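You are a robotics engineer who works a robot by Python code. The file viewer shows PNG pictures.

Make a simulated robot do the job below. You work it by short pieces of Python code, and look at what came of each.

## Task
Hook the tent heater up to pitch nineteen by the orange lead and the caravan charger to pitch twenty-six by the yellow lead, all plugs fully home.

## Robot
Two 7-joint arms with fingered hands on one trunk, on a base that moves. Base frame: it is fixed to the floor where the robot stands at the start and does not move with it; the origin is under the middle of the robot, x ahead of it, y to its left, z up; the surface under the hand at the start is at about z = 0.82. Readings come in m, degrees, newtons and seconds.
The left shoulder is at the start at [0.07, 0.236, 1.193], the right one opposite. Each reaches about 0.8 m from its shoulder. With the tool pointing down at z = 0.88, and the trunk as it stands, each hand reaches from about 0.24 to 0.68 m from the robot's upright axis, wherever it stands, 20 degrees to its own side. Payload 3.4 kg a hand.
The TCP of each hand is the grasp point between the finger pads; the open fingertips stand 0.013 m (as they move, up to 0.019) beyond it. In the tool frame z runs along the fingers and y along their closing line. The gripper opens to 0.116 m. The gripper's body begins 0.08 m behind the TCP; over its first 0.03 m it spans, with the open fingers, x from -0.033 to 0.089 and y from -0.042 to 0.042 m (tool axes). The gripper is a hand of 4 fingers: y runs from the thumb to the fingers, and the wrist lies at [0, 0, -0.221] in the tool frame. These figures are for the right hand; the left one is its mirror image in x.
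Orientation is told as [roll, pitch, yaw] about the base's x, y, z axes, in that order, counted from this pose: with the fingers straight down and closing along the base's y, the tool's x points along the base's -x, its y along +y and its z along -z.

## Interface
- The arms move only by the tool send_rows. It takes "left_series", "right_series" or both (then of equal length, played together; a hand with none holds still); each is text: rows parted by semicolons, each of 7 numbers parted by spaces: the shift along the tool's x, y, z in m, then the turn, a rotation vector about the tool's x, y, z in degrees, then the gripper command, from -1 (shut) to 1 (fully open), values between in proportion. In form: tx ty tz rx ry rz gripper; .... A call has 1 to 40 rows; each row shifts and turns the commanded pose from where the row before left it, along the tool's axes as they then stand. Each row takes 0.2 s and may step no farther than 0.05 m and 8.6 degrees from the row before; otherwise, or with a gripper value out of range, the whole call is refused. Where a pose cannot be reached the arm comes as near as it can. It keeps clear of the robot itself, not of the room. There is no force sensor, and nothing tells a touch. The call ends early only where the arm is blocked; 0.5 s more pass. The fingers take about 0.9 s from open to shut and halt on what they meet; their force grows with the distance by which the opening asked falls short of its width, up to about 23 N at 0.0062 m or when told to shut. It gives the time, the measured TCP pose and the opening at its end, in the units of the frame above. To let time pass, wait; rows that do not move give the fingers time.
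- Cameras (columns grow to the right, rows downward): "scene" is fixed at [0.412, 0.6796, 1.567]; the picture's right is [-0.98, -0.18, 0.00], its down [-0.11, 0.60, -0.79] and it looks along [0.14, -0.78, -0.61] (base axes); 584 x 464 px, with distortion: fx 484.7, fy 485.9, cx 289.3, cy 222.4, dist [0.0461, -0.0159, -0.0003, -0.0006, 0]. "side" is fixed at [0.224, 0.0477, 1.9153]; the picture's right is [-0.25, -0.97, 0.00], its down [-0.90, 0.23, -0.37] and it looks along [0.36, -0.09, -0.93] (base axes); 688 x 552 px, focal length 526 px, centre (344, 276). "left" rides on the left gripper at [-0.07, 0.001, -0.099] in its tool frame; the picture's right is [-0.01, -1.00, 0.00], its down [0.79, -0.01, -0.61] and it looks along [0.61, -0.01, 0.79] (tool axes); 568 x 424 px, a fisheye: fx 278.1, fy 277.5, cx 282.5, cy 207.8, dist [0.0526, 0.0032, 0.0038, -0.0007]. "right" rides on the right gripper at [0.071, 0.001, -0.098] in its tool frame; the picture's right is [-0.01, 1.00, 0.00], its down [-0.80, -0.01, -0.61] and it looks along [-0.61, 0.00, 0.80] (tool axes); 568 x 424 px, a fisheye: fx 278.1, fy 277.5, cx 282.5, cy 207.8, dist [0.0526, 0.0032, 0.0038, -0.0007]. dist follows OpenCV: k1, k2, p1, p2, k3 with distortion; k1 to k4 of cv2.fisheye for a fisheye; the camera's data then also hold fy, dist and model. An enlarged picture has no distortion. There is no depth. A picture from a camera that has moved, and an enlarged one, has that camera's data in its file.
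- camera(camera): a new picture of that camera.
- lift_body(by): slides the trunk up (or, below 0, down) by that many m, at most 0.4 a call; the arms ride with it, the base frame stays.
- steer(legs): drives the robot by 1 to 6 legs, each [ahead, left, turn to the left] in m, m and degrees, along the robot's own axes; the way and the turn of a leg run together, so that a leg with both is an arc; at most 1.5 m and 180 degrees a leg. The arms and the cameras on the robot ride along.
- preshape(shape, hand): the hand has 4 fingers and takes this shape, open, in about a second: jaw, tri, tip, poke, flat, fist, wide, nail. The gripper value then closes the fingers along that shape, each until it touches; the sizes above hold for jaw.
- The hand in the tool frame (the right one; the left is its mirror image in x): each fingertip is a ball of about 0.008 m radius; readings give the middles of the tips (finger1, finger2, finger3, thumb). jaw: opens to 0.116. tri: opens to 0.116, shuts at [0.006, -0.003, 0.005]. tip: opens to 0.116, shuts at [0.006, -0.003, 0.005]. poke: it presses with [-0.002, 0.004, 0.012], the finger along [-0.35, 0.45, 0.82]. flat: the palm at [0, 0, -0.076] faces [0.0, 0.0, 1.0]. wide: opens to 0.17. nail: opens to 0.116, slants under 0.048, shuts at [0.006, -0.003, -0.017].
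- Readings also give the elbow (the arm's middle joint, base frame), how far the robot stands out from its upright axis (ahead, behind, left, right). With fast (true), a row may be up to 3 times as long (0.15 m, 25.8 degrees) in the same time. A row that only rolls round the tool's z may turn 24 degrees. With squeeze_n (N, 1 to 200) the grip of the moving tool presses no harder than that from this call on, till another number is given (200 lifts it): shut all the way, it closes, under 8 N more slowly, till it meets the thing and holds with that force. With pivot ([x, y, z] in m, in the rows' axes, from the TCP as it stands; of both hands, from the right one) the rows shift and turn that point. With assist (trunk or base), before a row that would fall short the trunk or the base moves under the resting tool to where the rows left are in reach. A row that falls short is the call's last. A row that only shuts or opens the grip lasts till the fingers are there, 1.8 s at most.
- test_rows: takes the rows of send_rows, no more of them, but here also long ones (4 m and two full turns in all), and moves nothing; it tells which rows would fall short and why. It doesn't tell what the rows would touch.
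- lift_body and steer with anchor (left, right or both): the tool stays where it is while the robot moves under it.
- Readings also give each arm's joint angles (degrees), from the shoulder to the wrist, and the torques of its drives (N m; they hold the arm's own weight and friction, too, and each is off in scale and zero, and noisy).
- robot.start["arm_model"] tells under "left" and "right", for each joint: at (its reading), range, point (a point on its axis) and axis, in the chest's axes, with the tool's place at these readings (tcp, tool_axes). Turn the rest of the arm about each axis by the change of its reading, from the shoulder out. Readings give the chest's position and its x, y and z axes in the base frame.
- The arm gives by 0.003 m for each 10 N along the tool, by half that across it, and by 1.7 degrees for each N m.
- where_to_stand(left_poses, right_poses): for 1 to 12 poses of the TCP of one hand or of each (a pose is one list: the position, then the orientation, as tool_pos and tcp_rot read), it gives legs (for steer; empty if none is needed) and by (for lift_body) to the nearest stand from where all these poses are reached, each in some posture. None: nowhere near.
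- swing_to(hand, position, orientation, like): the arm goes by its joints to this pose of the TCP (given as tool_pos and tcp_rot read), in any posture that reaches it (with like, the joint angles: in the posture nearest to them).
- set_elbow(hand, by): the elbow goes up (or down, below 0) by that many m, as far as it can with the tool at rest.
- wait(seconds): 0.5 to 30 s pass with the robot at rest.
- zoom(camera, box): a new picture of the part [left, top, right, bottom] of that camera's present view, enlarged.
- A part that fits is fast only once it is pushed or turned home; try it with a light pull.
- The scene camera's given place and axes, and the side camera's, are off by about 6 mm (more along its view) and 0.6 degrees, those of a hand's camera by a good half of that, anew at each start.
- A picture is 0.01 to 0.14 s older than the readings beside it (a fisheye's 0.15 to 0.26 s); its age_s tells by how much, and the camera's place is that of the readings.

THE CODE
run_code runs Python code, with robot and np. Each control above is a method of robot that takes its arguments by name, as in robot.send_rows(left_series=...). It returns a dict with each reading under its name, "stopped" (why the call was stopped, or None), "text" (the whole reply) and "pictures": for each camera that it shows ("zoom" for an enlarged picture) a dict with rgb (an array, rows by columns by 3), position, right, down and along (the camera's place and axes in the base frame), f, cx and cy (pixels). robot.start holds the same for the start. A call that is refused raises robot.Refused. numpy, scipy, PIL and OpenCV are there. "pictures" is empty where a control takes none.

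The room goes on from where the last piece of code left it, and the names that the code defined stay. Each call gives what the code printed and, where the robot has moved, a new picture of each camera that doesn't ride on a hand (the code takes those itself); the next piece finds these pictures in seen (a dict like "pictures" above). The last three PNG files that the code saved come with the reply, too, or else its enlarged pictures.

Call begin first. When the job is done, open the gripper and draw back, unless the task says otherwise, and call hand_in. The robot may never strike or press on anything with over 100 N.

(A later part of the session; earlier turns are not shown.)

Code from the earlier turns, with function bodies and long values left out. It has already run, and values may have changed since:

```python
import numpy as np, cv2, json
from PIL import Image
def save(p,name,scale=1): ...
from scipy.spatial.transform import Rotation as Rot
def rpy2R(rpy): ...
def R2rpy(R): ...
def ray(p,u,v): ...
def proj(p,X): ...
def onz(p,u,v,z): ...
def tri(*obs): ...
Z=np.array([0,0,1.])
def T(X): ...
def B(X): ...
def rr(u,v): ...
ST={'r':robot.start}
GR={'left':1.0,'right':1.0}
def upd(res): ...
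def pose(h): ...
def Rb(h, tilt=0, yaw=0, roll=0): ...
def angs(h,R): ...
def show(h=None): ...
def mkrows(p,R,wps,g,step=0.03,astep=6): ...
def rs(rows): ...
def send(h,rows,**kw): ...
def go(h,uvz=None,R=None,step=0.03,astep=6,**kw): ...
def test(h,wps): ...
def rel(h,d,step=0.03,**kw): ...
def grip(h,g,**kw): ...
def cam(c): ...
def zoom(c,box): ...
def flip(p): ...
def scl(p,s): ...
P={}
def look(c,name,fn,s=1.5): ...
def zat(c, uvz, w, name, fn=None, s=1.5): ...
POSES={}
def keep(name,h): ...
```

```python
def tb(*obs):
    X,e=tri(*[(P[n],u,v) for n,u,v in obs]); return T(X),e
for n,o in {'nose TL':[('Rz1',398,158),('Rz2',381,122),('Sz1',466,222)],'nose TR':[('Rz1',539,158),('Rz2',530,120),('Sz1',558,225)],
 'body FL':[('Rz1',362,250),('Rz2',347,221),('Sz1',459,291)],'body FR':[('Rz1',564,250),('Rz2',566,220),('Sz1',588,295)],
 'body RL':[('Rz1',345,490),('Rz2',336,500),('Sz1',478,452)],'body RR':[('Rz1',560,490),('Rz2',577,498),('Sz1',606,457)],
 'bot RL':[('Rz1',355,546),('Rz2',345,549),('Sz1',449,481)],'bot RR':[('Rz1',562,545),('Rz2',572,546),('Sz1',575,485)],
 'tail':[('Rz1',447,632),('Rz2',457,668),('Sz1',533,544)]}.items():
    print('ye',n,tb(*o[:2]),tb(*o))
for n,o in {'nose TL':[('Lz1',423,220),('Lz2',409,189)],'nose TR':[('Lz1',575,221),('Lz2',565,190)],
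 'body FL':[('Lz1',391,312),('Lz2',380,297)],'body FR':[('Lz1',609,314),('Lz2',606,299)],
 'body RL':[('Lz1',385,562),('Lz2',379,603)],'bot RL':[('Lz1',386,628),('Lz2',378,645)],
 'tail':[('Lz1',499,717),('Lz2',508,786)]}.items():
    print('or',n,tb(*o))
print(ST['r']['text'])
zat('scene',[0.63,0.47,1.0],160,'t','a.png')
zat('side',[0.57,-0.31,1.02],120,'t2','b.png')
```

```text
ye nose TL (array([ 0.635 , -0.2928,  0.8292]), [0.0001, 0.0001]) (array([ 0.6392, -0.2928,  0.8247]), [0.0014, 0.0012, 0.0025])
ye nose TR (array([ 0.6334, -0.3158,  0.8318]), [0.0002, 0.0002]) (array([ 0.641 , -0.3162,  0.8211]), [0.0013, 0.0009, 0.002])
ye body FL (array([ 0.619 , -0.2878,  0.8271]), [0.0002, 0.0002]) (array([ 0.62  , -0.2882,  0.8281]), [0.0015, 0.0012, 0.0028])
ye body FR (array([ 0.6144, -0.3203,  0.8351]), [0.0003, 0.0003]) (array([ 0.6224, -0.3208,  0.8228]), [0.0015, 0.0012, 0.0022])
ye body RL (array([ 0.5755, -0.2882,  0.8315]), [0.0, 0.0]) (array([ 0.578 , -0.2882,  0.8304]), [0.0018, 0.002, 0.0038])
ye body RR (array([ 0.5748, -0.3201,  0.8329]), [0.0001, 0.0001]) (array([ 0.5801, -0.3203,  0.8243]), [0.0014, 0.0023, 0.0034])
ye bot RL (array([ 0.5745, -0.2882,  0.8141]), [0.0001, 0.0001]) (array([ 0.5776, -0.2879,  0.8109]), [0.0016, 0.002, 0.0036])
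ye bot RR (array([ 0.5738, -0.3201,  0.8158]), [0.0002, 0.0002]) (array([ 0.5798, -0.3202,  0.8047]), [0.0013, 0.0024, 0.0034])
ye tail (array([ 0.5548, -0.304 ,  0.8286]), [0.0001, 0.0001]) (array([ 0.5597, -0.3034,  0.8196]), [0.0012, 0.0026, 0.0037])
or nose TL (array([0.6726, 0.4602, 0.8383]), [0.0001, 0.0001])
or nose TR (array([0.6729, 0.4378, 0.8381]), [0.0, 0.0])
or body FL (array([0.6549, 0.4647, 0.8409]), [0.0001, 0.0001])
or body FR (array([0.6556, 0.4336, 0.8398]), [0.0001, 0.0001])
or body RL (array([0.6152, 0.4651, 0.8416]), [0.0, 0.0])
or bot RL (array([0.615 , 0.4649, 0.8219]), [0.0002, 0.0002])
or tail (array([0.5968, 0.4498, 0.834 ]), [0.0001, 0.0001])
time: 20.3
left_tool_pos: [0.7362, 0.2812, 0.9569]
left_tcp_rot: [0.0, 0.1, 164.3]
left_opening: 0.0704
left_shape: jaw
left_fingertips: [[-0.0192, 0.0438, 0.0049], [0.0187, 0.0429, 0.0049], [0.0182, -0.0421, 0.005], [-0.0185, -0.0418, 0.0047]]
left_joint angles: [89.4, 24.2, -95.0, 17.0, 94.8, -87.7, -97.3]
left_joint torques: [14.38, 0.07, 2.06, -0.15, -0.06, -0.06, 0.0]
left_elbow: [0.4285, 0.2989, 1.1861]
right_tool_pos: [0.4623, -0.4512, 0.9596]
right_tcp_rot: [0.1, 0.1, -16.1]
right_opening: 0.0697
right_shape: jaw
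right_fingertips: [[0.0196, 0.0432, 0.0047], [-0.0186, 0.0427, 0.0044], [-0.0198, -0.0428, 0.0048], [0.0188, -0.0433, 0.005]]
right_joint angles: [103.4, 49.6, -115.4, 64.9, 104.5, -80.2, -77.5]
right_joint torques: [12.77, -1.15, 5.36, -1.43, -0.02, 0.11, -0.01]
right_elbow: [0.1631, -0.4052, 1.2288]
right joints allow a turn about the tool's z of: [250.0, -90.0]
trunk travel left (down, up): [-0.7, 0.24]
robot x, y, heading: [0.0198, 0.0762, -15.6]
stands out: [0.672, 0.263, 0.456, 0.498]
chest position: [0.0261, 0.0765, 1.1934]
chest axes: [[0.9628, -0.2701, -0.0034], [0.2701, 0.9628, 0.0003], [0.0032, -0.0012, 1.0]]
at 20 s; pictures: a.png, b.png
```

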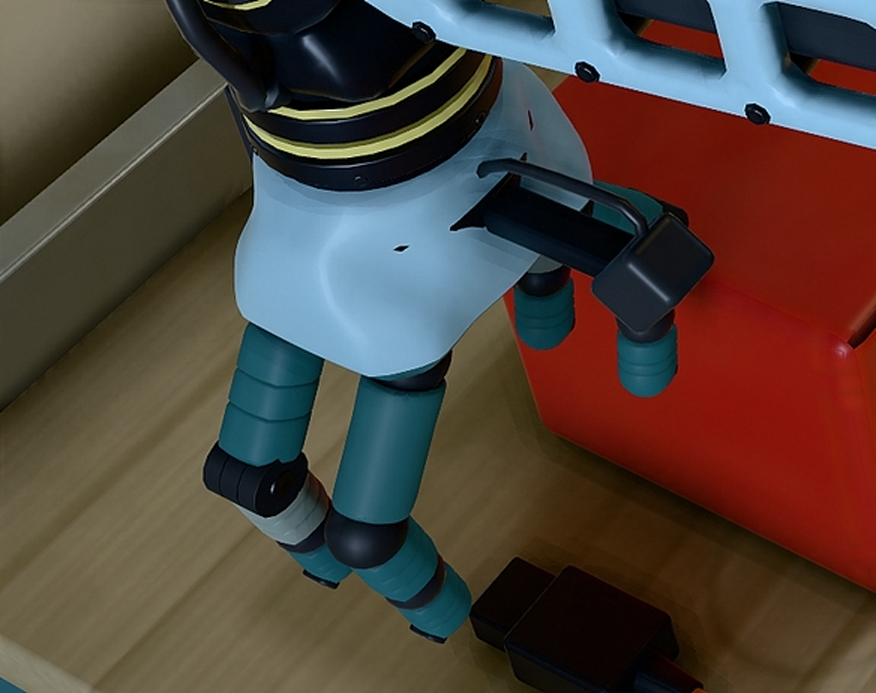

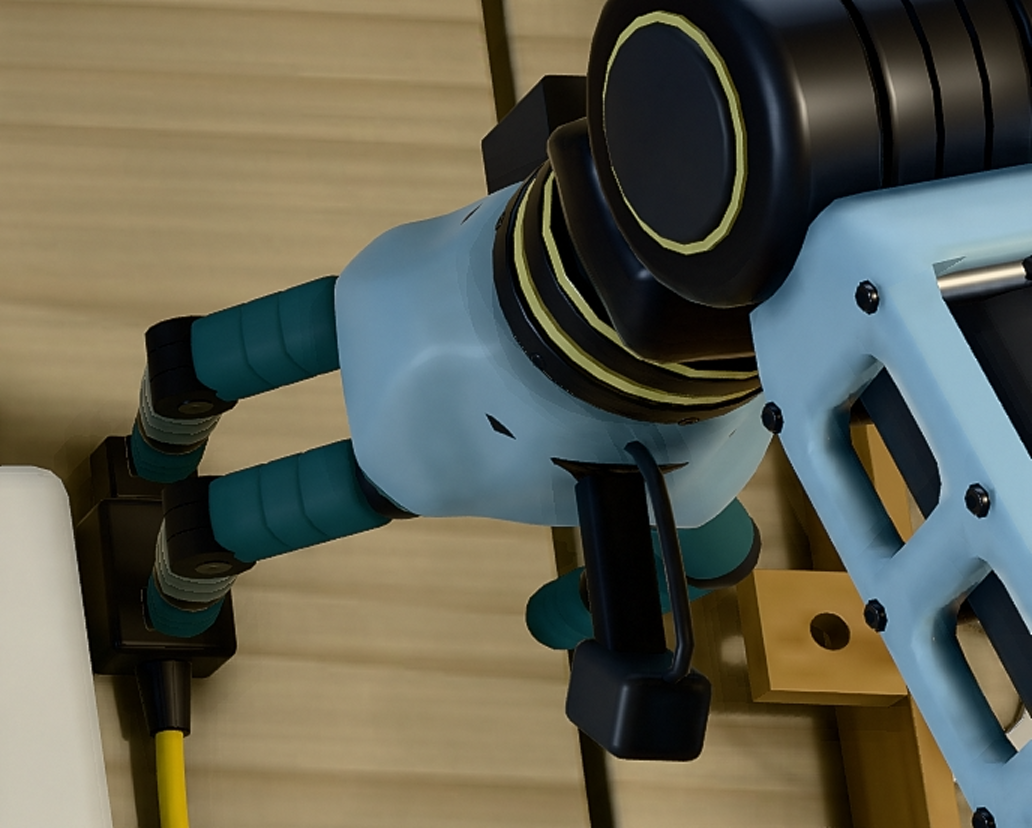

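```python
look('left','L2','a.png')
go('left',[0.55,0.47,1.05],Rb('left',0))
go('right',[0.52,-0.33,1.08],Rb('right',0))
ims=[]
for shp in ['jaw','tri','tip']:
    upd(robot.preshape(shape=shp,hand='right'))
    row=[]
    for g in [0.0,-0.45,-0.8]:
        res=grip('right',g)
        print(shp,g,res['right_opening'],res['right_fingertips'])
        p=flip(cam('right'));P[f'sh_{shp}_{g}']=p;keep(f'sh_{shp}_{g}','right');row.append(p['rgb'])
    ims.append(np.hstack(row))
Image.fromarray(np.vstack(ims)).save('b.png')
```

```text
jaw 0.0 0.0577 [[0.0194, 0.037, 0.0047], [-0.0192, 0.0373, 0.0036], [-0.0183, -0.0364, 0.0045], [0.0193, -0.0369, 0.0048]]
jaw -0.45 0.0306 [[0.0193, 0.0233, 0.0043], [-0.0193, 0.0231, 0.0036], [-0.0188, -0.0236, 0.0036], [0.0186, -0.0237, 0.005]]
jaw -0.8 0.011 [[0.0194, 0.0102, 0.0029], [-0.019, 0.011, 0.003], [-0.0187, -0.0105, 0.0024], [0.0187, -0.0119, 0.0045]]
tri 0.0 0.0508 [[0.0195, 0.0324, 0.0045], [-0.0186, 0.0315, 0.0039], [-0.0186, -0.0319, 0.0041], [0.0192, -0.0348, 0.0038]]
tri -0.45 0.0309 [[0.0186, 0.0227, 0.0031], [-0.0189, 0.0225, 0.0051], [-0.0181, -0.0227, 0.0053], [0.0187, -0.0244, 0.0049]]
tri -0.8 0.0112 [[0.0195, 0.0103, 0.0041], [-0.0189, 0.0112, 0.0034], [-0.0197, -0.0114, 0.0032], [0.0193, -0.0126, 0.004]]
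tip 0.0 0.0575 [[0.0189, 0.0371, 0.0047], [-0.0194, 0.0357, 0.0051], [-0.019, -0.0351, 0.0056], [0.0192, -0.0365, 0.0044]]
tip -0.45 0.0305 [[0.0192, 0.024, 0.0049], [-0.0188, 0.022, 0.0048], [-0.0199, -0.0236, 0.0052], [0.0191, -0.0243, 0.0046]]
tip -0.8 0.0115 [[0.0189, 0.0091, 0.0032], [-0.0192, 0.0113, 0.0027], [-0.0192, -0.0106, 0.0032], [0.019, -0.0114, 0.0042]]
at 39 s; pictures: scene, side, a.png, b.png
```

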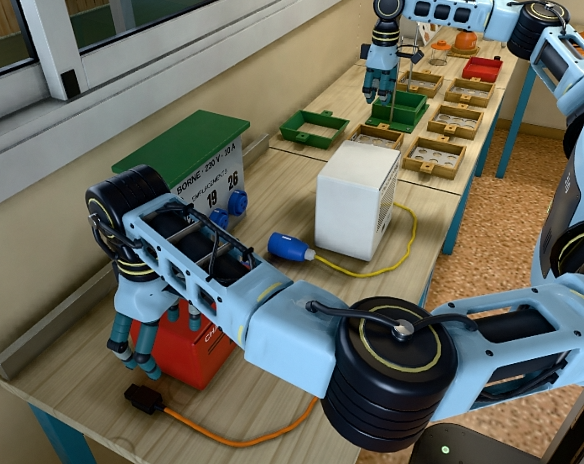

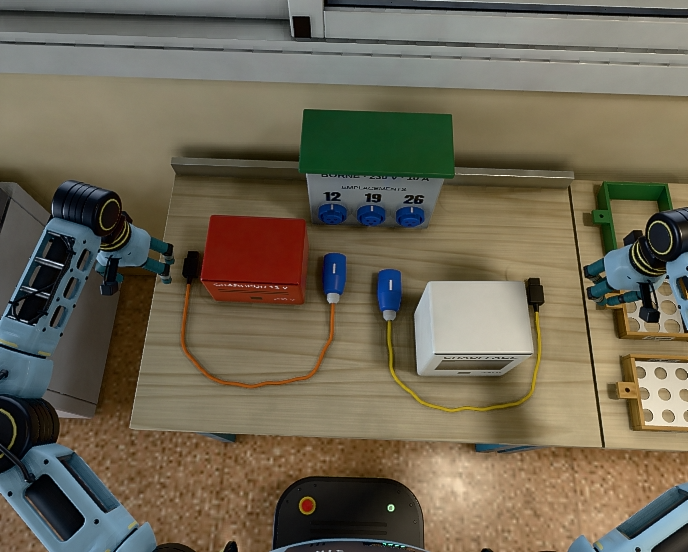

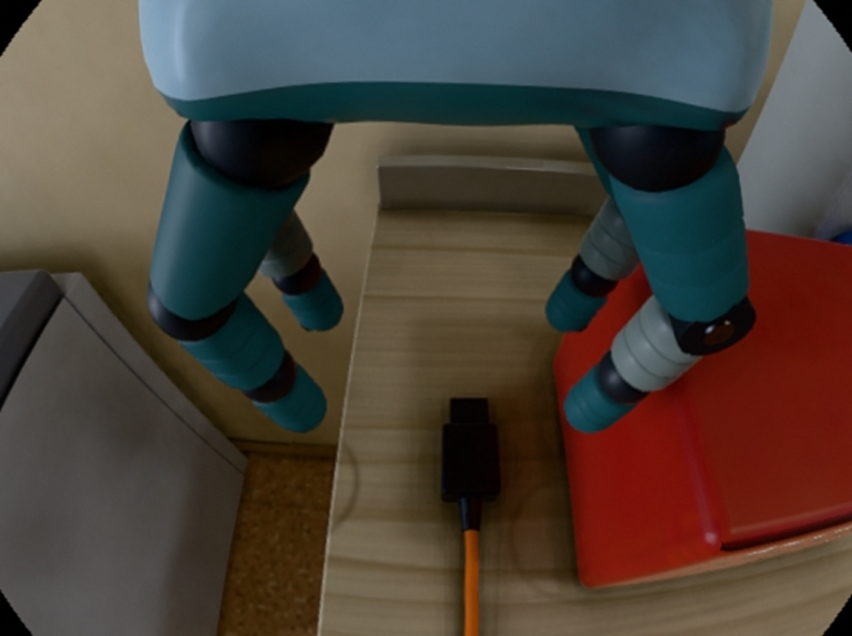

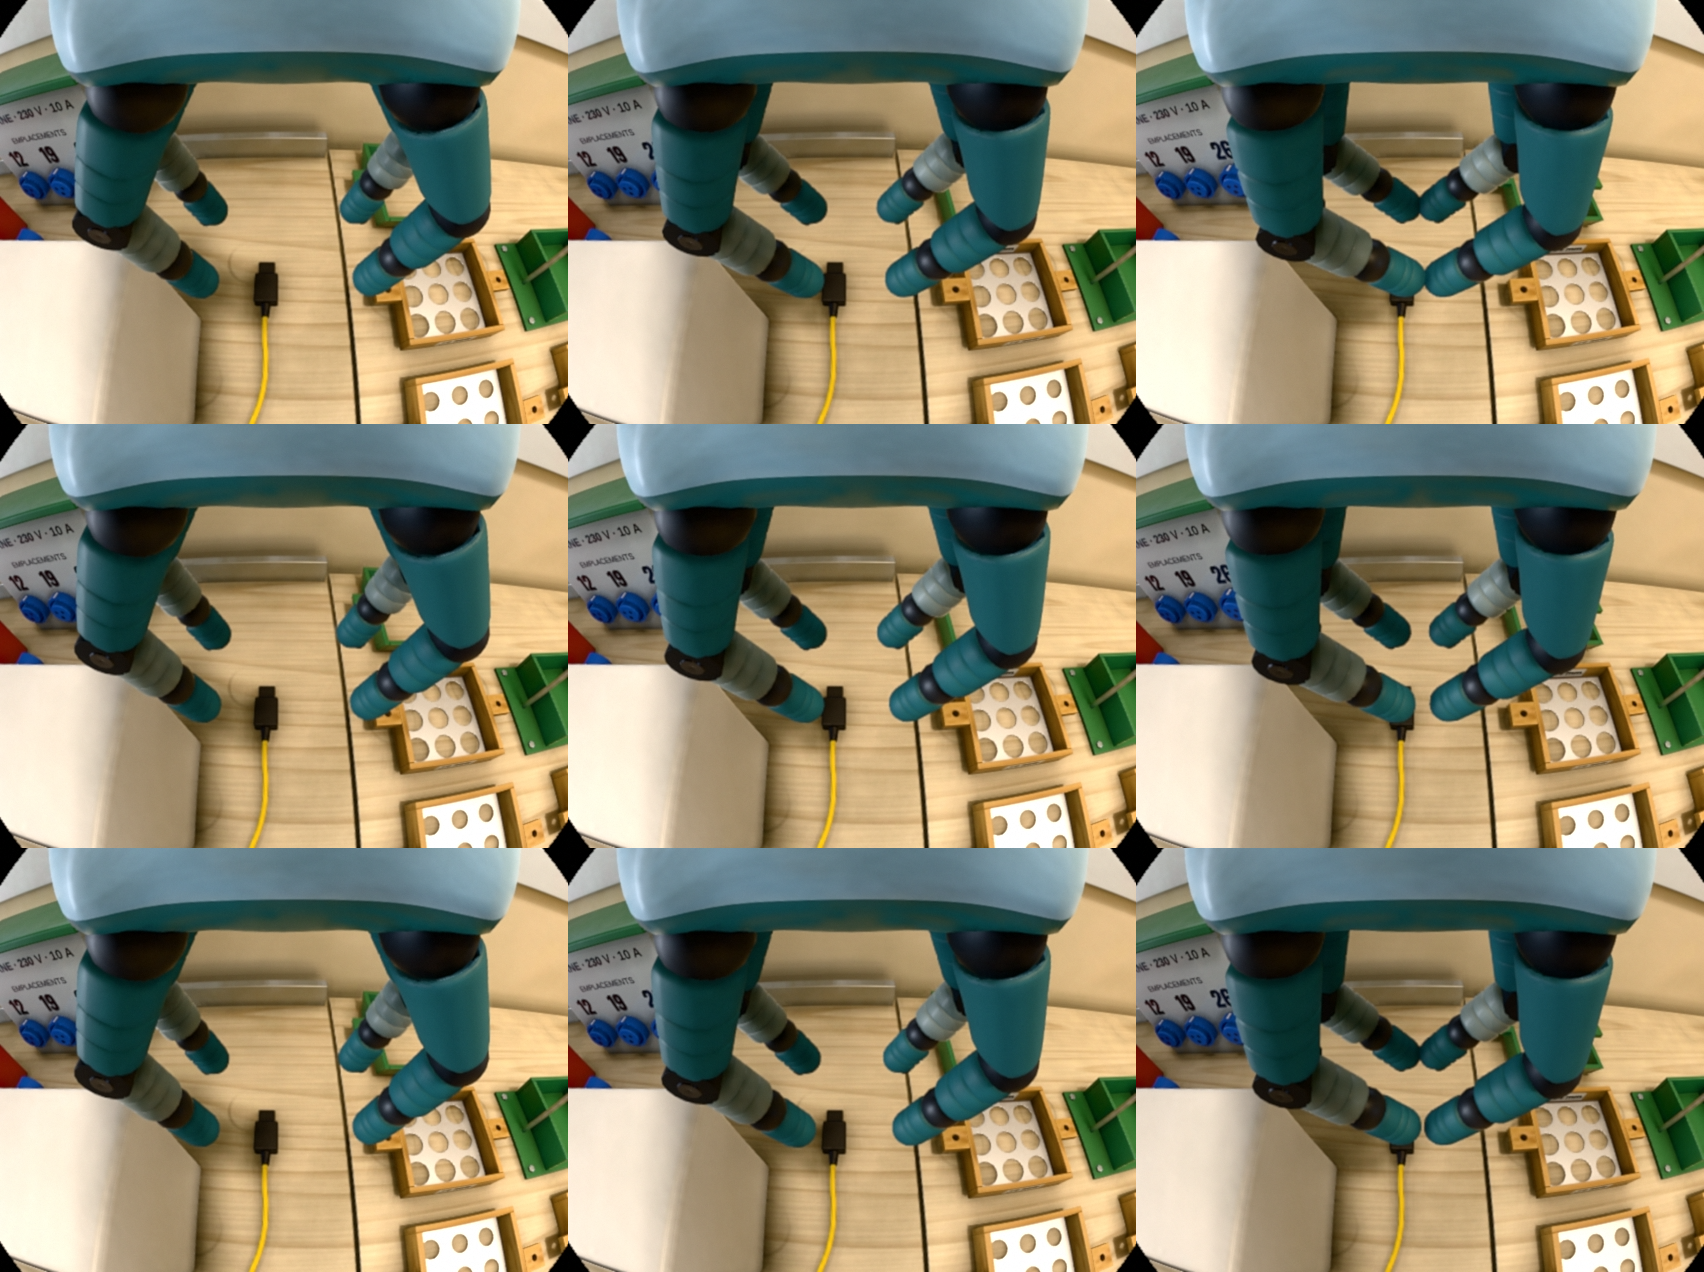

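```python
def toolray(name,u,v):
    h,p,R=POSES[name];o,d=ray(P[name],u,v);return R.T@(o-p),R.T@d
def ontool(name,u,v,ax,val):
    o,d=toolray(name,u,v);return o+d*(val-o[ax])/d[ax]
for nm,pts in {'sh_jaw_0.0':[(460,218),(490,215),(104,232),(73,228),(372,278),(200,278),(357,207),(212,208)],'sh_jaw_-0.45':[(1006-568,232),(1036-568,228),(692-568,240),(662-568,236),(905-568,278),(808-568,280)]}.items():
    for uv in pts: print(nm,uv,ontool(nm,*uv,0,0.019 if uv[1]>210 else -0.019))
print('red bottom front left',tb(('L1',515,462),('L2',584,587)))
print('red top front left',tb(('L1',552,393),('L2',722,549)))
upd(robot.preshape(shape='jaw',hand='right'));GR['right']=1.0
print(test('left',[([0.42,0.30,1.05],Rb('left',15)),([0.45,0.30,0.89],Rb('left',15))]))
print(test('right',[([0.33,-0.33,1.08],Rb('right',15)),([0.32,-0.145,1.08],Rb('right',15)),([0.33,-0.145,0.89],Rb('right',15))]))
```

```text
sh_jaw_0.0 (460, 218) [ 0.019  -0.06   -0.0282]
sh_jaw_0.0 (490, 215) [ 0.019  -0.073  -0.0298]
sh_jaw_0.0 (104, 232) [ 0.019   0.0681 -0.0208]
sh_jaw_0.0 (73, 228) [ 0.019   0.082  -0.0231]
sh_jaw_0.0 (372, 278) [ 0.019  -0.0391  0.0175]
sh_jaw_0.0 (200, 278) [0.019  0.039  0.0159]
sh_jaw_0.0 (357, 207) [-0.019  -0.0369  0.0127]
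sh_jaw_0.0 (212, 208) [-0.019   0.0381  0.0128]
sh_jaw_-0.45 (438, 232) [ 0.019  -0.0549 -0.0197]
sh_jaw_-0.45 (468, 228) [ 0.019  -0.0675 -0.0218]
sh_jaw_-0.45 (124, 240) [ 0.019   0.0618 -0.0155]
sh_jaw_-0.45 (94, 236) [ 0.019   0.0747 -0.0179]
sh_jaw_-0.45 (337, 278) [ 0.019  -0.0224  0.0159]
sh_jaw_-0.45 (240, 280) [0.019  0.0208 0.0171]
red bottom front left (array([0.5634, 0.3917, 0.8305]), [0.0002, 0.0002])
red top front left (array([0.5652, 0.3917, 0.9481]), [0.0007, 0.0007])
every row is in reach
left fingertips at the last pose, as now bent (base frame): [[0.486, 0.129, 0.88], [0.522, 0.118, 0.889], [0.545, 0.2, 0.889], [0.51, 0.21, 0.88]]
right hand would fall short: row 2, 3 (row 2: joint 4 at its end (1 is at the shoulder); short by 0.092 m and 0.0 degrees; the last pose is in reach with the trunk moved by 0.05 m; with assist the robot looks for a place from which the rows are in reach)
right fingertips at the last pose, as now bent (base frame): [[0.281, -0.162, 0.879], [0.316, -0.173, 0.889], [0.28, -0.296, 0.889], [0.244, -0.287, 0.88]]
at 40 s; pictures: scene, side
```

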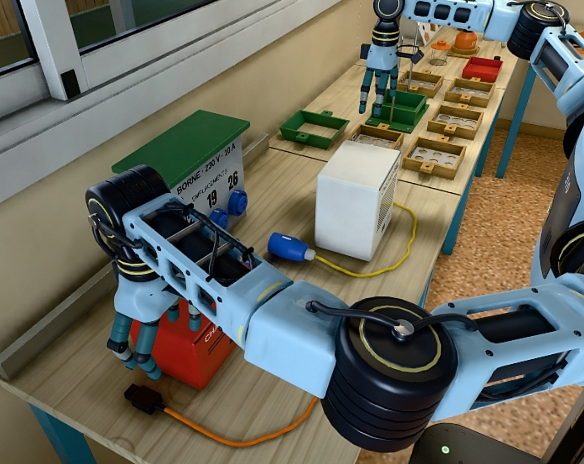

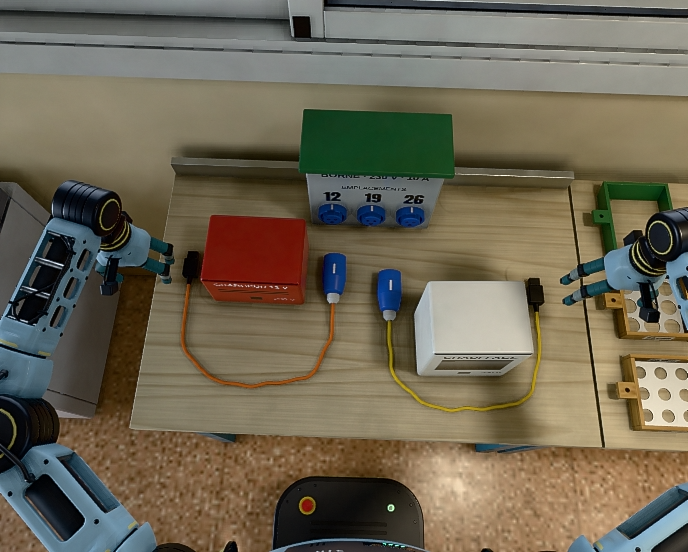

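```python
grip('left',1.0)
go('left',[0.44,0.30,1.05],Rb('left',10));go('left',[0.47,0.30,0.90],Rb('left',15))
show('left')
look('left','L3','a.png');keep('L3','left')
zat('left',[0.563,0.295,0.865],100,'Lz3','b.png');keep('Lz3','left')
print({a:b for a,b in P['Lz3'].items() if a!='rgb'});print({a:b for a,b in P['L3'].items() if a!='rgb'})
```

```text
left uvz [0.4703 0.3002 0.9027] tilt,yaw,roll [14.9  0.2  0. ] open 0.1149 q [90.5, 58.7, -105.7, 117.0, 69.4, -68.9, -26.8] elbow [0.235 0.538 1.194]
{'position': array([0.4451, 0.1851, 0.9782]), 'right': array([-0.2641, -0.9645,  0.005 ]), 'down': array([-0.5914,  0.1578, -0.7907]), 'along': array([ 0.7619, -0.2119, -0.6121]), 'f': 2305.95, 'cx': 351.40000000000003, 'cy': 683.6500000000001, 'age_s': 0.254, 'fy': 2305.95}
{'position': array([0.4451, 0.1851, 0.9782]), 'right': array([-0.2641, -0.9645,  0.005 ]), 'down': array([-0.5914,  0.1578, -0.7907]), 'along': array([ 0.7619, -0.2119, -0.6121]), 'f': 417.15000000000003, 'cx': 427.0, 'cy': 323.04999999999995, 'fy': 416.25, 'dist': array([ 0.0526,  0.0032,  0.0038, -0.0007]), 'model': 'fisheye', 'age_s': 0.254}
at 44 s; pictures: scene, side, a.png, b.png
```

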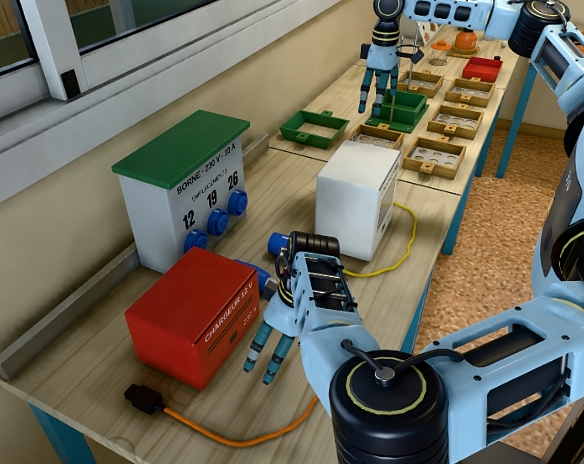

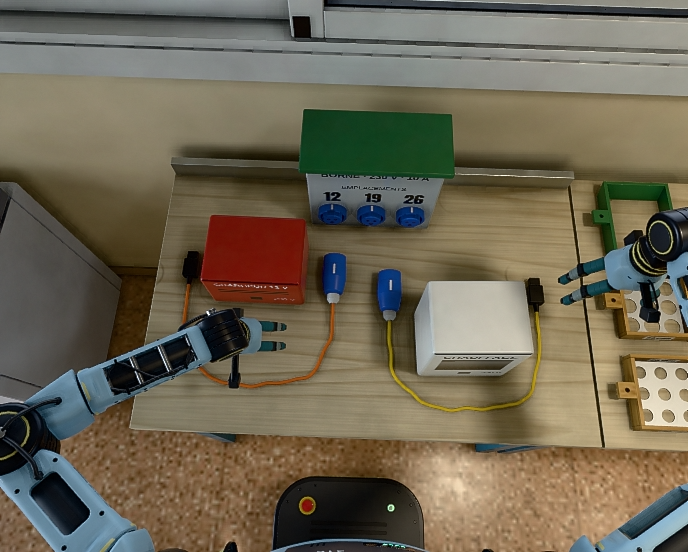

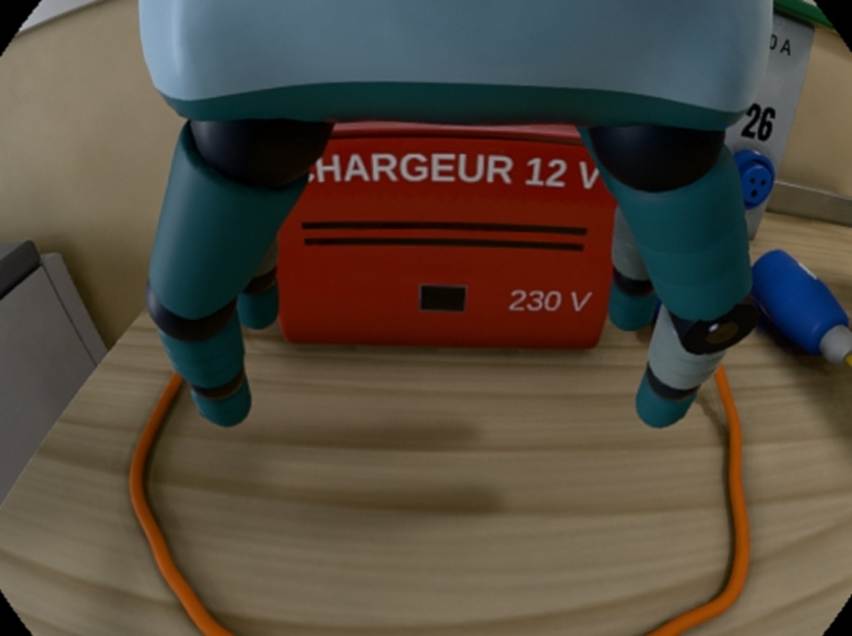

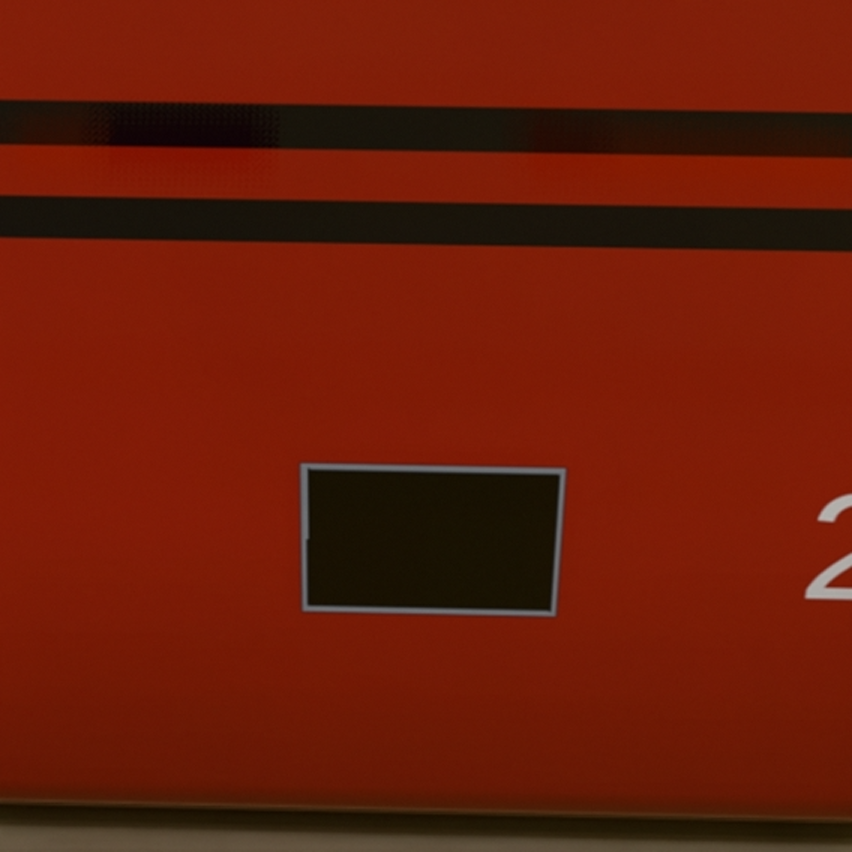

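```python
def quad_from_mask(mask,near,minarea=500):
    cs,_=cv2.findContours(mask.astype(np.uint8),cv2.RETR_LIST,cv2.CHAIN_APPROX_NONE)
    best=None
    H,W=mask.shape
    for c in cs:
        a=cv2.contourArea(c)
        if a<minarea: continue
        x,y,w,h=cv2.boundingRect(c)
        if x<2 or y<2 or x+w>W-2 or y+h>H-2: continue
        ap=cv2.approxPolyDP(cv2.convexHull(c),0.03*cv2.arcLength(c,True),True)
        if len(ap)!=4 or abs(cv2.contourArea(ap)/a-1)>0.12: continue
        d=np.linalg.norm(c[:,0].mean(0)-near)
        if best is None or d<best[0]: best=(d,c[:,0].astype(float),ap[:,0].astype(float))
    if best is None: return None
    _,c,ap=best;m=ap.mean(0)
    ap=ap[np.argsort(np.arctan2(ap[:,1]-m[1],ap[:,0]-m[0]))]
    k=np.argmin(ap[:,0]+ap[:,1]*1.5);ap=np.roll(ap,-k,0)
    L=[]
    for i in range(4):
        a,b=ap[i],ap[(i+1)%4];t=(b-a)/np.linalg.norm(b-a);n=np.array([t[1],-t[0]])
        s=(c-a)@t/np.linalg.norm(b-a);e=(c-a)@n
        pts=c[(s>.1)&(s<.9)&(abs(e)<6)]
        vx,vy,x0,y0=cv2.fitLine(pts.astype(np.float32),cv2.DIST_HUBER,0,.01,.01).ravel()
        nn=np.array([vy,-vx]);nn*=np.sign(nn@n)
        L.append((nn,nn@[x0,y0]+0.5))
    return np.array([np.linalg.solve([L[i-1][0],L[i][0]],[L[i-1][1],L[i][1]]) for i in range(4)])
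def redquad(p,X):
    im=cv2.GaussianBlur(p['rgb'].astype(np.float32),(0,0),1.0)
    d=im[...,0]-im[...,1]
    thr=0.5*np.median(d[d>40])
    return quad_from_mask(d<thr,proj(p,B(X))[0])
print(redquad(P['Lz3'],[0.563,0.295,0.865]))
CL=['Lz3']
X=[0.563,0.293,0.865]
for i,(pos,a) in enumerate([([0.47,0.30,0.90],(35,0,0)),([0.47,0.35,0.90],(15,-28,0)),([0.47,0.24,0.90],(15,28,0)),([0.47,0.26,0.91],(15,0,-20)),([0.47,0.33,0.91],(15,0,20)),([0.48,0.30,0.88],(0,0,0)),([0.45,0.30,0.98],(0,0,0)),([0.50,0.295,0.875],(12,0,0))]):
    res=go('left',pos,Rb('left',*a))
    n=f'cl{i}';zat('left',X,120,n);keep(n,'left');CL.append(n)
    print(n,T(pose('left')[0]),angs('left',pose('left')[1]),redquad(P[n],X) is not None)
def sheet(names,fn,w=400,cols=4,det=None):
    t=[]
    for n in names:
        im=P[n]['rgb'].copy()
        if det is not None and det.get(n) is not None:
            for j,q in enumerate(det[n]): cv2.circle(im,(int(q[0]),int(q[1])),8,(0,255,0) if j else (0,255,255),2)
        t.append(cv2.resize(im,(w,w),interpolation=cv2.INTER_AREA))
    while len(t)%cols: t.append(np.zeros_like(t[0]))
    Image.fromarray(np.vstack([np.hstack(t[i:i+cols]) for i in range(0,len(t),cols)])).save(fn)
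DET={n:redquad(P[n],X) for n in CL}
sheet(CL,'a.png',360,3,DET)
```

```text
[[299.0778 461.8442]
 [566.6395 467.2185]
 [556.2043 616.8098]
 [300.8788 611.5706]]
cl0 [0.4681 0.3003 0.8973] [34.8007  0.3717 -0.3285] True
cl1 [0.4714 0.3505 0.9014] [ 15.2    -28.4738   0.0965] True
cl2 [0.4718 0.2389 0.8979] [15.4    27.8266  0.0964] True
cl3 [0.467  0.2603 0.911 ] [ 14.9056   0.4316 -19.865 ] True
cl4 [0.4716 0.3324 0.9094] [15.1174 -0.1597 19.8468] True
cl5 [0.48   0.2977 0.8796] [-0.1     0.0997  0.2   ] True
cl6 [0.4477 0.2989 0.9825] [-0.2     0.1007 -0.2   ] True
cl7 [0.5056 0.2957 0.8746] [11.9    -0.1206 -0.0979] True
at 60 s; pictures: scene, side, a.png
```

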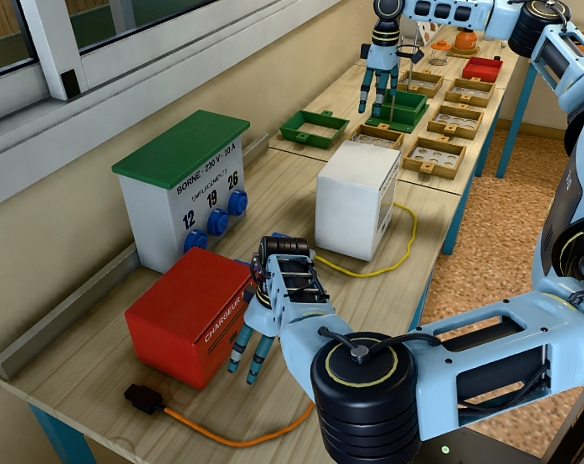

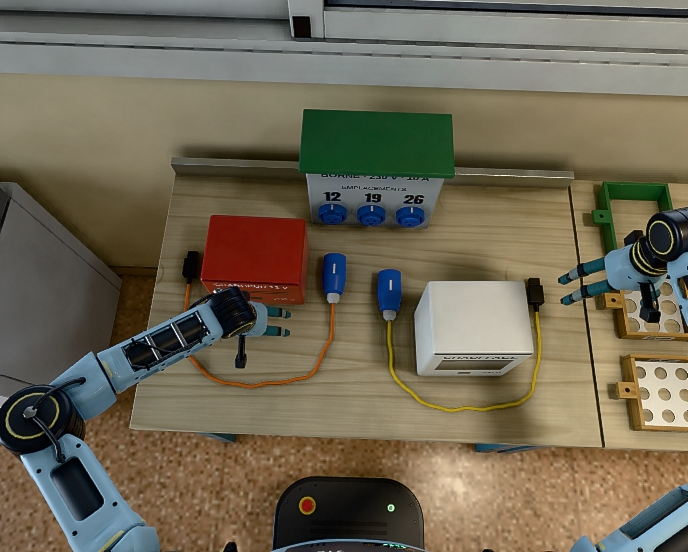

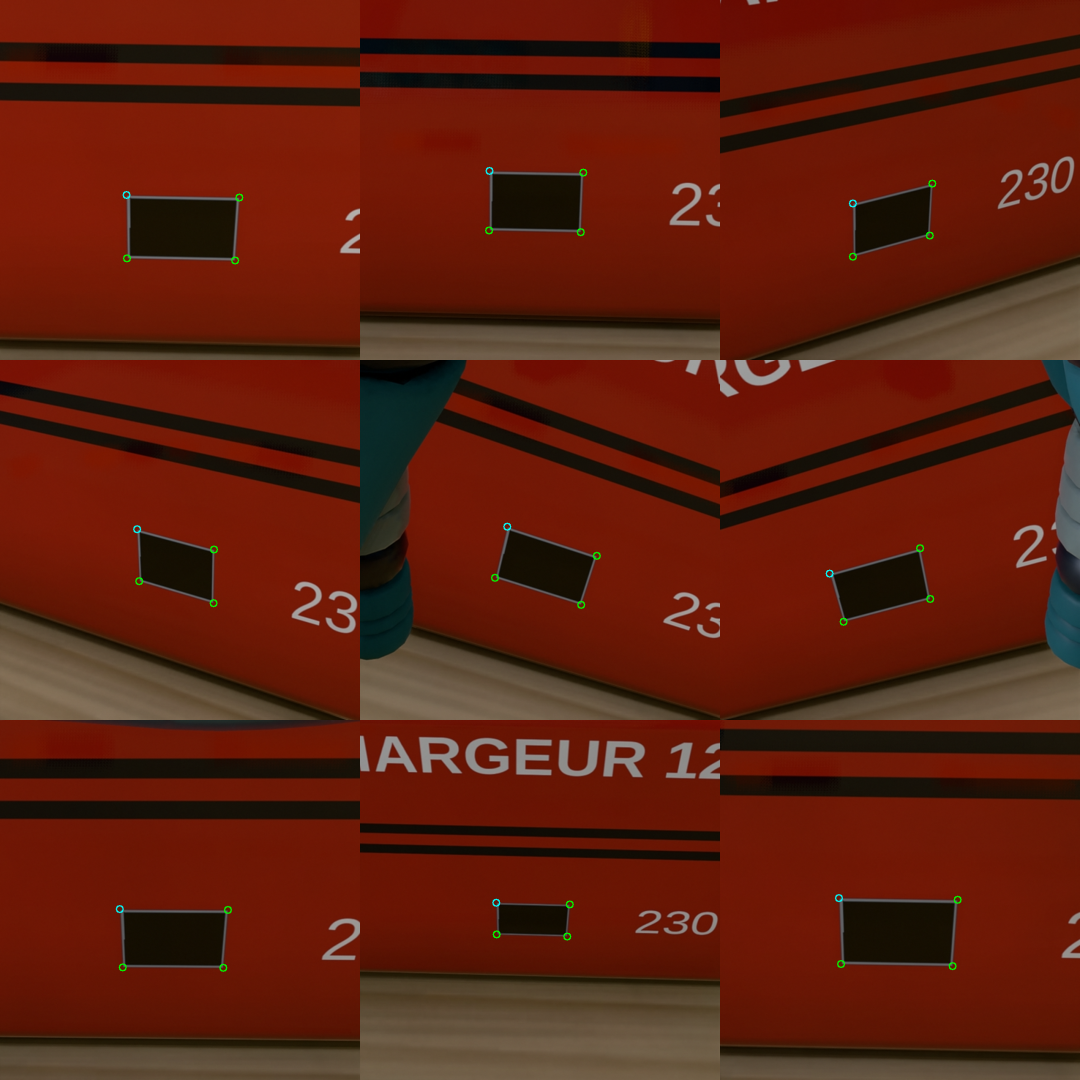

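```python
from scipy.optimize import least_squares
def camcorr(name,x,dp=None):
    p=dict(P[name]);h,tp,R=POSES[name]
    dR=R@Rot.from_rotvec(x[3:6]).as_matrix()@R.T
    pos=np.array(p['position'])+R@x[:3]
    if dp is not None:
        E=Rot.from_rotvec(dp[3:6]).as_matrix();dR=E@dR;pos=tp+E@(pos-tp)+dp[:3]
    p['position']=pos
    for k in('right','down','along'):p[k]=dR@np.array(p[k])
    return p
def rect(y):
    c=y[:3];yaw=y[3];w,h=y[4:6];l=np.array([-np.sin(yaw),np.cos(yaw),0])
    return np.array([c+l*w/2+Z*h/2,c-l*w/2+Z*h/2,c-l*w/2-Z*h/2,c+l*w/2-Z*h/2])
def bundle(names,DET,y0,x0=None,fixcam=False,sp=0.0005,sr=0.1,spx=0.7):
    x0=np.zeros(6) if x0 is None else x0
    n=len(names)
    def f(a):
        x=a[:6];y=a[6:12];r=[]
        for i,nm in enumerate(names):
            dp=a[12+6*i:18+6*i]
            r+=list(((proj(camcorr(nm,x,dp),B(rect(y)))-DET[nm])/spx).ravel())+list(dp[:3]/sp)+list(dp[3:]/np.radians(sr))
        r+=list((x[:3]-x0[:3])/(1e-5 if fixcam else 0.004))+list((x[3:]-x0[3:])/np.radians(1e-3 if fixcam else 0.4))
        return np.array(r)
    s=least_squares(f,np.r_[x0,y0,np.zeros(6*n)],x_scale=1e-3)
    C=np.linalg.inv(s.jac.T@s.jac);sd_=np.sqrt(np.diag(C))
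    print('cost',s.cost,'dof',len(s.fun)-len(s.x))
    print('cam mm',s.x[:3]*1e3,'+-',sd_[:3]*1e3,'deg',np.degrees(s.x[3:6]),'+-',np.degrees(sd_[3:6]))
    print('rect',s.x[6:9],'+-',sd_[6:9]*1e3,'yaw',np.degrees(s.x[9]),np.degrees(sd_[9]),'w,h',s.x[10:12])
    d=s.x[12:].reshape(-1,6);print('pose mm\n',T(d[:,:3])*1e3,'\n deg rms',np.degrees(d[:,3:]).std(0))
    return s.x
a=bundle(CL,DET,[0.563,0.293,0.865,0,0.024,0.017])
for n in CL:
    h,tp,R=POSES[n];print(R.T@(P[n]['position']-tp),R.T@P[n]['along'])
```

```text
cost 70.67956706051564 dof 66
cam mm [-0.8401 -7.0137 -5.2047] +- [1.4455 1.1176 1.0333] deg [0.1049 0.6103 0.1307] +- [0.0945 0.1962 0.2124]
rect [0.5636 0.3008 0.8612] +- [0.6567 0.7923 1.0854] yaw -1.2473099452777308 0.2570147055731818 w,h [0.0257 0.0177]
pose mm
 [[ 0.0172  0.3203  2.9724]
 [-0.1299  0.9317 -0.9811]
 [-0.2225 -0.6875 -0.0764]
 [ 0.3404 -0.895  -0.0913]
 [ 0.5858 -0.3024  0.0015]
 [ 0.5738 -0.6296  0.3906]
 [-0.1817  0.5589 -0.5014]
 [-0.2379 -0.6265 -0.6701]
 [-0.7453  1.3302 -1.0442]] 
 deg rms [0.1051 0.0582 0.0442]
[-0.0704 -0.     -0.0969] [ 0.6068 -0.0022  0.7949]
[-0.0701 -0.0004 -0.0978] [ 0.6093 -0.0016  0.793 ]
[-0.0697 -0.0009 -0.0981] [ 0.6045 -0.0056  0.7965]
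[-0.0704 -0.0004 -0.0974] [ 0.6066 -0.008   0.7949]
[-0.0701 -0.0018 -0.0991] [ 0.6074 -0.0052  0.7944]
[-0.0714  0.0012 -0.0979] [ 0.6064 -0.0057  0.7952]
[-0.0699 -0.0019 -0.1   ] [ 0.6068 -0.0054  0.7949]
[-0.0702 -0.0007 -0.0988] [ 0.607  -0.0071  0.7947]
[-0.0708  0.0002 -0.0993] [ 0.6077 -0.0054  0.7942]
at 60 s; pictures: none, as the robot has not moved
```

```python
X=[0.563,0.293,0.865]
for i in range(4):
    upd(robot.wait(seconds=0.5)); tp,R=pose('left')
    z=zat('left',X,120,'t');q=redquad(z,X)
    print(ST['r']['time'],T(tp),angs('left',R),T(z['position']),R.T@(z['position']-tp),R.T@z['along'],(q.mean(0)-[z['cx'],z['cy']])/z['f']*1e3, ST['r']['left_joint angles'])
rel('left',[-0.01,0,0])
for i in range(4):
    tp,R=pose('left')
    z=zat('left',X,120,'t');q=redquad(z,X)
    print(ST['r']['time'],T(tp),angs('left',R),T(z['position']),R.T@(z['position']-tp),R.T@z['along'],(q.mean(0)-[z['cx'],z['cy']])/z['f']*1e3, ST['r']['left_joint angles'])
    upd(robot.wait(seconds=0.5))
print(robot.camera(camera='left').keys())
```

```text
60.5 [0.5058 0.2956 0.8748] [11.9    -0.1206 -0.0979] [0.416  0.2958 0.9573] [-0.0709  0.0001 -0.0992] [ 0.6079 -0.0052  0.7939] [  20.1989 -109.1423] [85.3, 51.2, -103.0, 103.6, 72.6, -67.4, -33.2]
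61.0 [0.5058 0.2956 0.8747] [11.9    -0.1206 -0.0979] [0.416  0.2958 0.9573] [-0.0708  0.0001 -0.0993] [ 0.6079 -0.0051  0.794 ] [  19.8785 -109.3279] [85.3, 51.2, -103.0, 103.6, 72.6, -67.4, -33.2]
61.5 [0.5057 0.2957 0.8747] [11.9    -0.1206 -0.0979] [0.416  0.2958 0.9573] [-0.0708  0.0002 -0.0993] [ 0.6079 -0.0052  0.794 ] [  19.8888 -109.3459] [85.3, 51.2, -103.0, 103.6, 72.6, -67.4, -33.2]
62.0 [0.5058 0.2956 0.8747] [11.9    -0.1206 -0.0979] [0.416  0.2958 0.9573] [-0.0708  0.0001 -0.0993] [ 0.6079 -0.0052  0.794 ] [  19.8543 -109.309 ] [85.3, 51.2, -103.0, 103.6, 72.6, -67.4, -33.2]
62.8 [0.4961 0.2958 0.8744] [12.     -0.1208 -0.0978] [0.4072 0.297  0.9557] [-0.0701 -0.0009 -0.098 ] [ 0.607  -0.007   0.7946] [  22.4042 -139.8451] [85.7, 52.8, -102.9, 106.6, 72.1, -68.4, -31.9]
63.3 [0.4939 0.2974 0.8739] [11.9    -0.1206 -0.0979] [0.4066 0.2964 0.9562] [-0.0684  0.0013 -0.0985] [ 0.6081 -0.0053  0.7937] [  20.7041 -144.5038] [85.8, 52.9, -102.8, 106.7, 72.2, -68.5, -32.0]
63.8 [0.494  0.2974 0.8738] [11.9    -0.1206 -0.0979] [0.4067 0.2965 0.9562] [-0.0684  0.0013 -0.0986] [ 0.6081 -0.0053  0.7938] [  20.8405 -143.9201] [85.8, 52.9, -102.8, 106.7, 72.2, -68.5, -32.0]
64.3 [0.494  0.2974 0.8738] [11.9    -0.1206 -0.0979] [0.4067 0.2965 0.9562] [-0.0684  0.0013 -0.0986] [ 0.6081 -0.0054  0.7938] [  20.6769 -143.9707] [85.8, 52.9, -102.8, 106.7, 72.2, -68.5, -32.0]
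dict_keys(['stopped', 'text', 'taken', 'pictures'])
at 65 s; pictures: scene, side, 116_zoom.png, 119_zoom.png, 122_zoom.png
```

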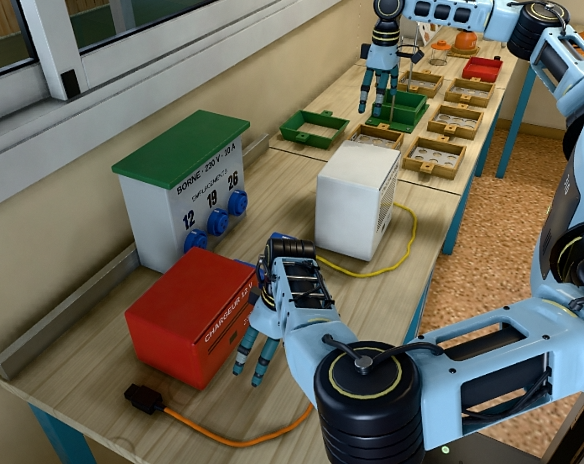

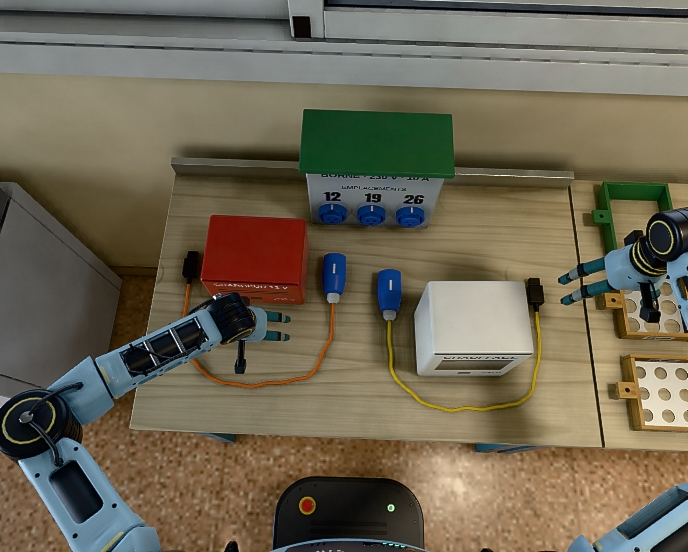

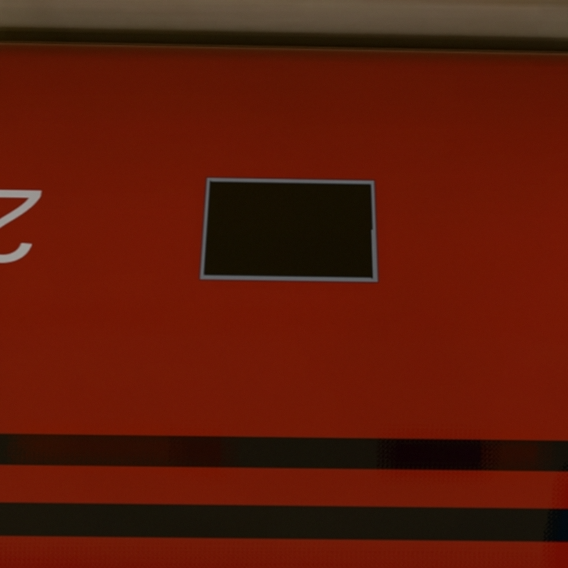

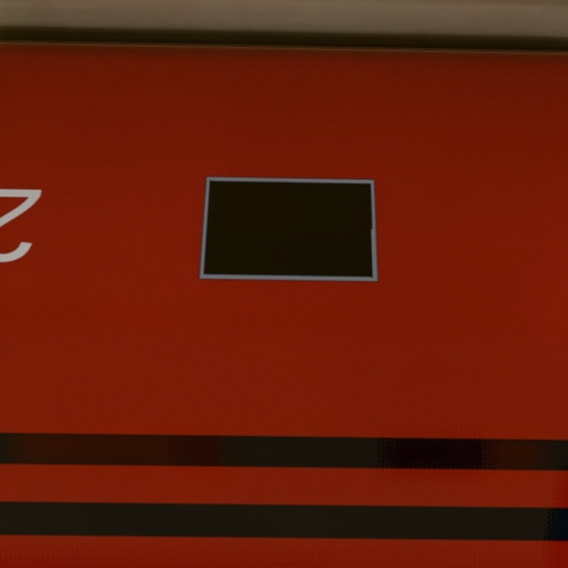

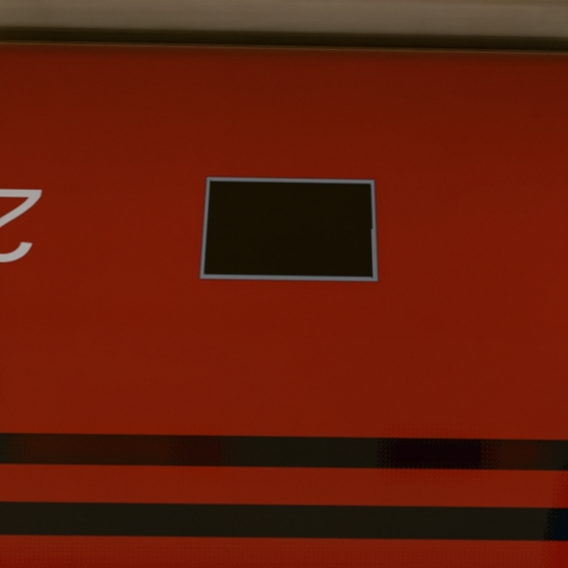

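```python
def settle(t=0.6): return upd(robot.wait(seconds=t))
CL=[]
X=[0.563,0.296,0.861]
for i,(pos,a) in enumerate([([0.47,0.30,0.90],(15,0,0)),([0.47,0.30,0.89],(42,0,0)),([0.47,0.36,0.90],(15,-35,0)),([0.47,0.34,0.90],(30,-25,15)),([0.47,0.23,0.90],(15,35,0)),([0.47,0.26,0.91],(15,0,-25)),([0.47,0.335,0.91],(15,0,25)),([0.48,0.30,0.88],(-5,0,0)),([0.45,0.30,0.98],(0,0,0)),([0.50,0.295,0.875],(12,0,0)),([0.47,0.27,0.88],(12,0,0)),([0.47,0.33,0.88],(12,0,0))]):
    res=go('left',pos,Rb('left',*a));settle()
    n=f'cl{i}';zat('left',X,120,n);keep(n,'left');CL.append(n)
DET={n:redquad(P[n],X) for n in CL}
sheet(CL,'a.png',300,4,DET)
CL=[n for n in CL if DET[n] is not None]
a=bundle(CL,DET,[0.563,0.293,0.865,0,0.024,0.017])
M=np.array([np.r_[POSES[n][2].T@(P[n]['position']-POSES[n][1]),POSES[n][2].T@P[n]['along'],POSES[n][2].T@P[n]['right']] for n in CL])
print(M.mean(0),M.std(0))
```

```text
cost 25.670794441348615 dof 90
cam mm [-0.5737 -4.9639 -3.564 ] +- [1.07   0.8711 0.8258] deg [ 0.2241  0.5351 -0.0961] +- [0.0835 0.1748 0.1739]
rect [0.5628 0.2995 0.8611] +- [0.4857 0.5835 0.7737] yaw -1.073573739062895 0.21285532671639268 w,h [0.0255 0.0176]
pose mm
 [[ 0.2126 -0.4645  0.9876]
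 [-0.2775  0.36    0.2521]
 [ 0.1506  0.5324 -0.1034]
 [ 0.378  -0.2701  0.5594]
 [-0.0697 -0.2425 -0.5165]
 [ 0.3187  0.3239  0.3121]
 [ 0.0013 -0.2717 -0.4529]
 [-0.6152 -0.774  -0.0761]
 [ 0.2345  0.7956  0.1543]
 [ 0.2149  0.6315 -0.4928]
 [-0.7542  0.4324 -0.6978]
 [ 0.206  -1.0529  0.0739]] 
 deg rms [0.0273 0.0339 0.0317]
[-0.0698 -0.0002 -0.0985  0.6065 -0.0055  0.7951  0.0093  1.     -0.0001] [0.0009 0.0009 0.0008 0.0011 0.001  0.0009 0.0012 0.     0.0013]
at 93 s; pictures: scene, side, a.png
```

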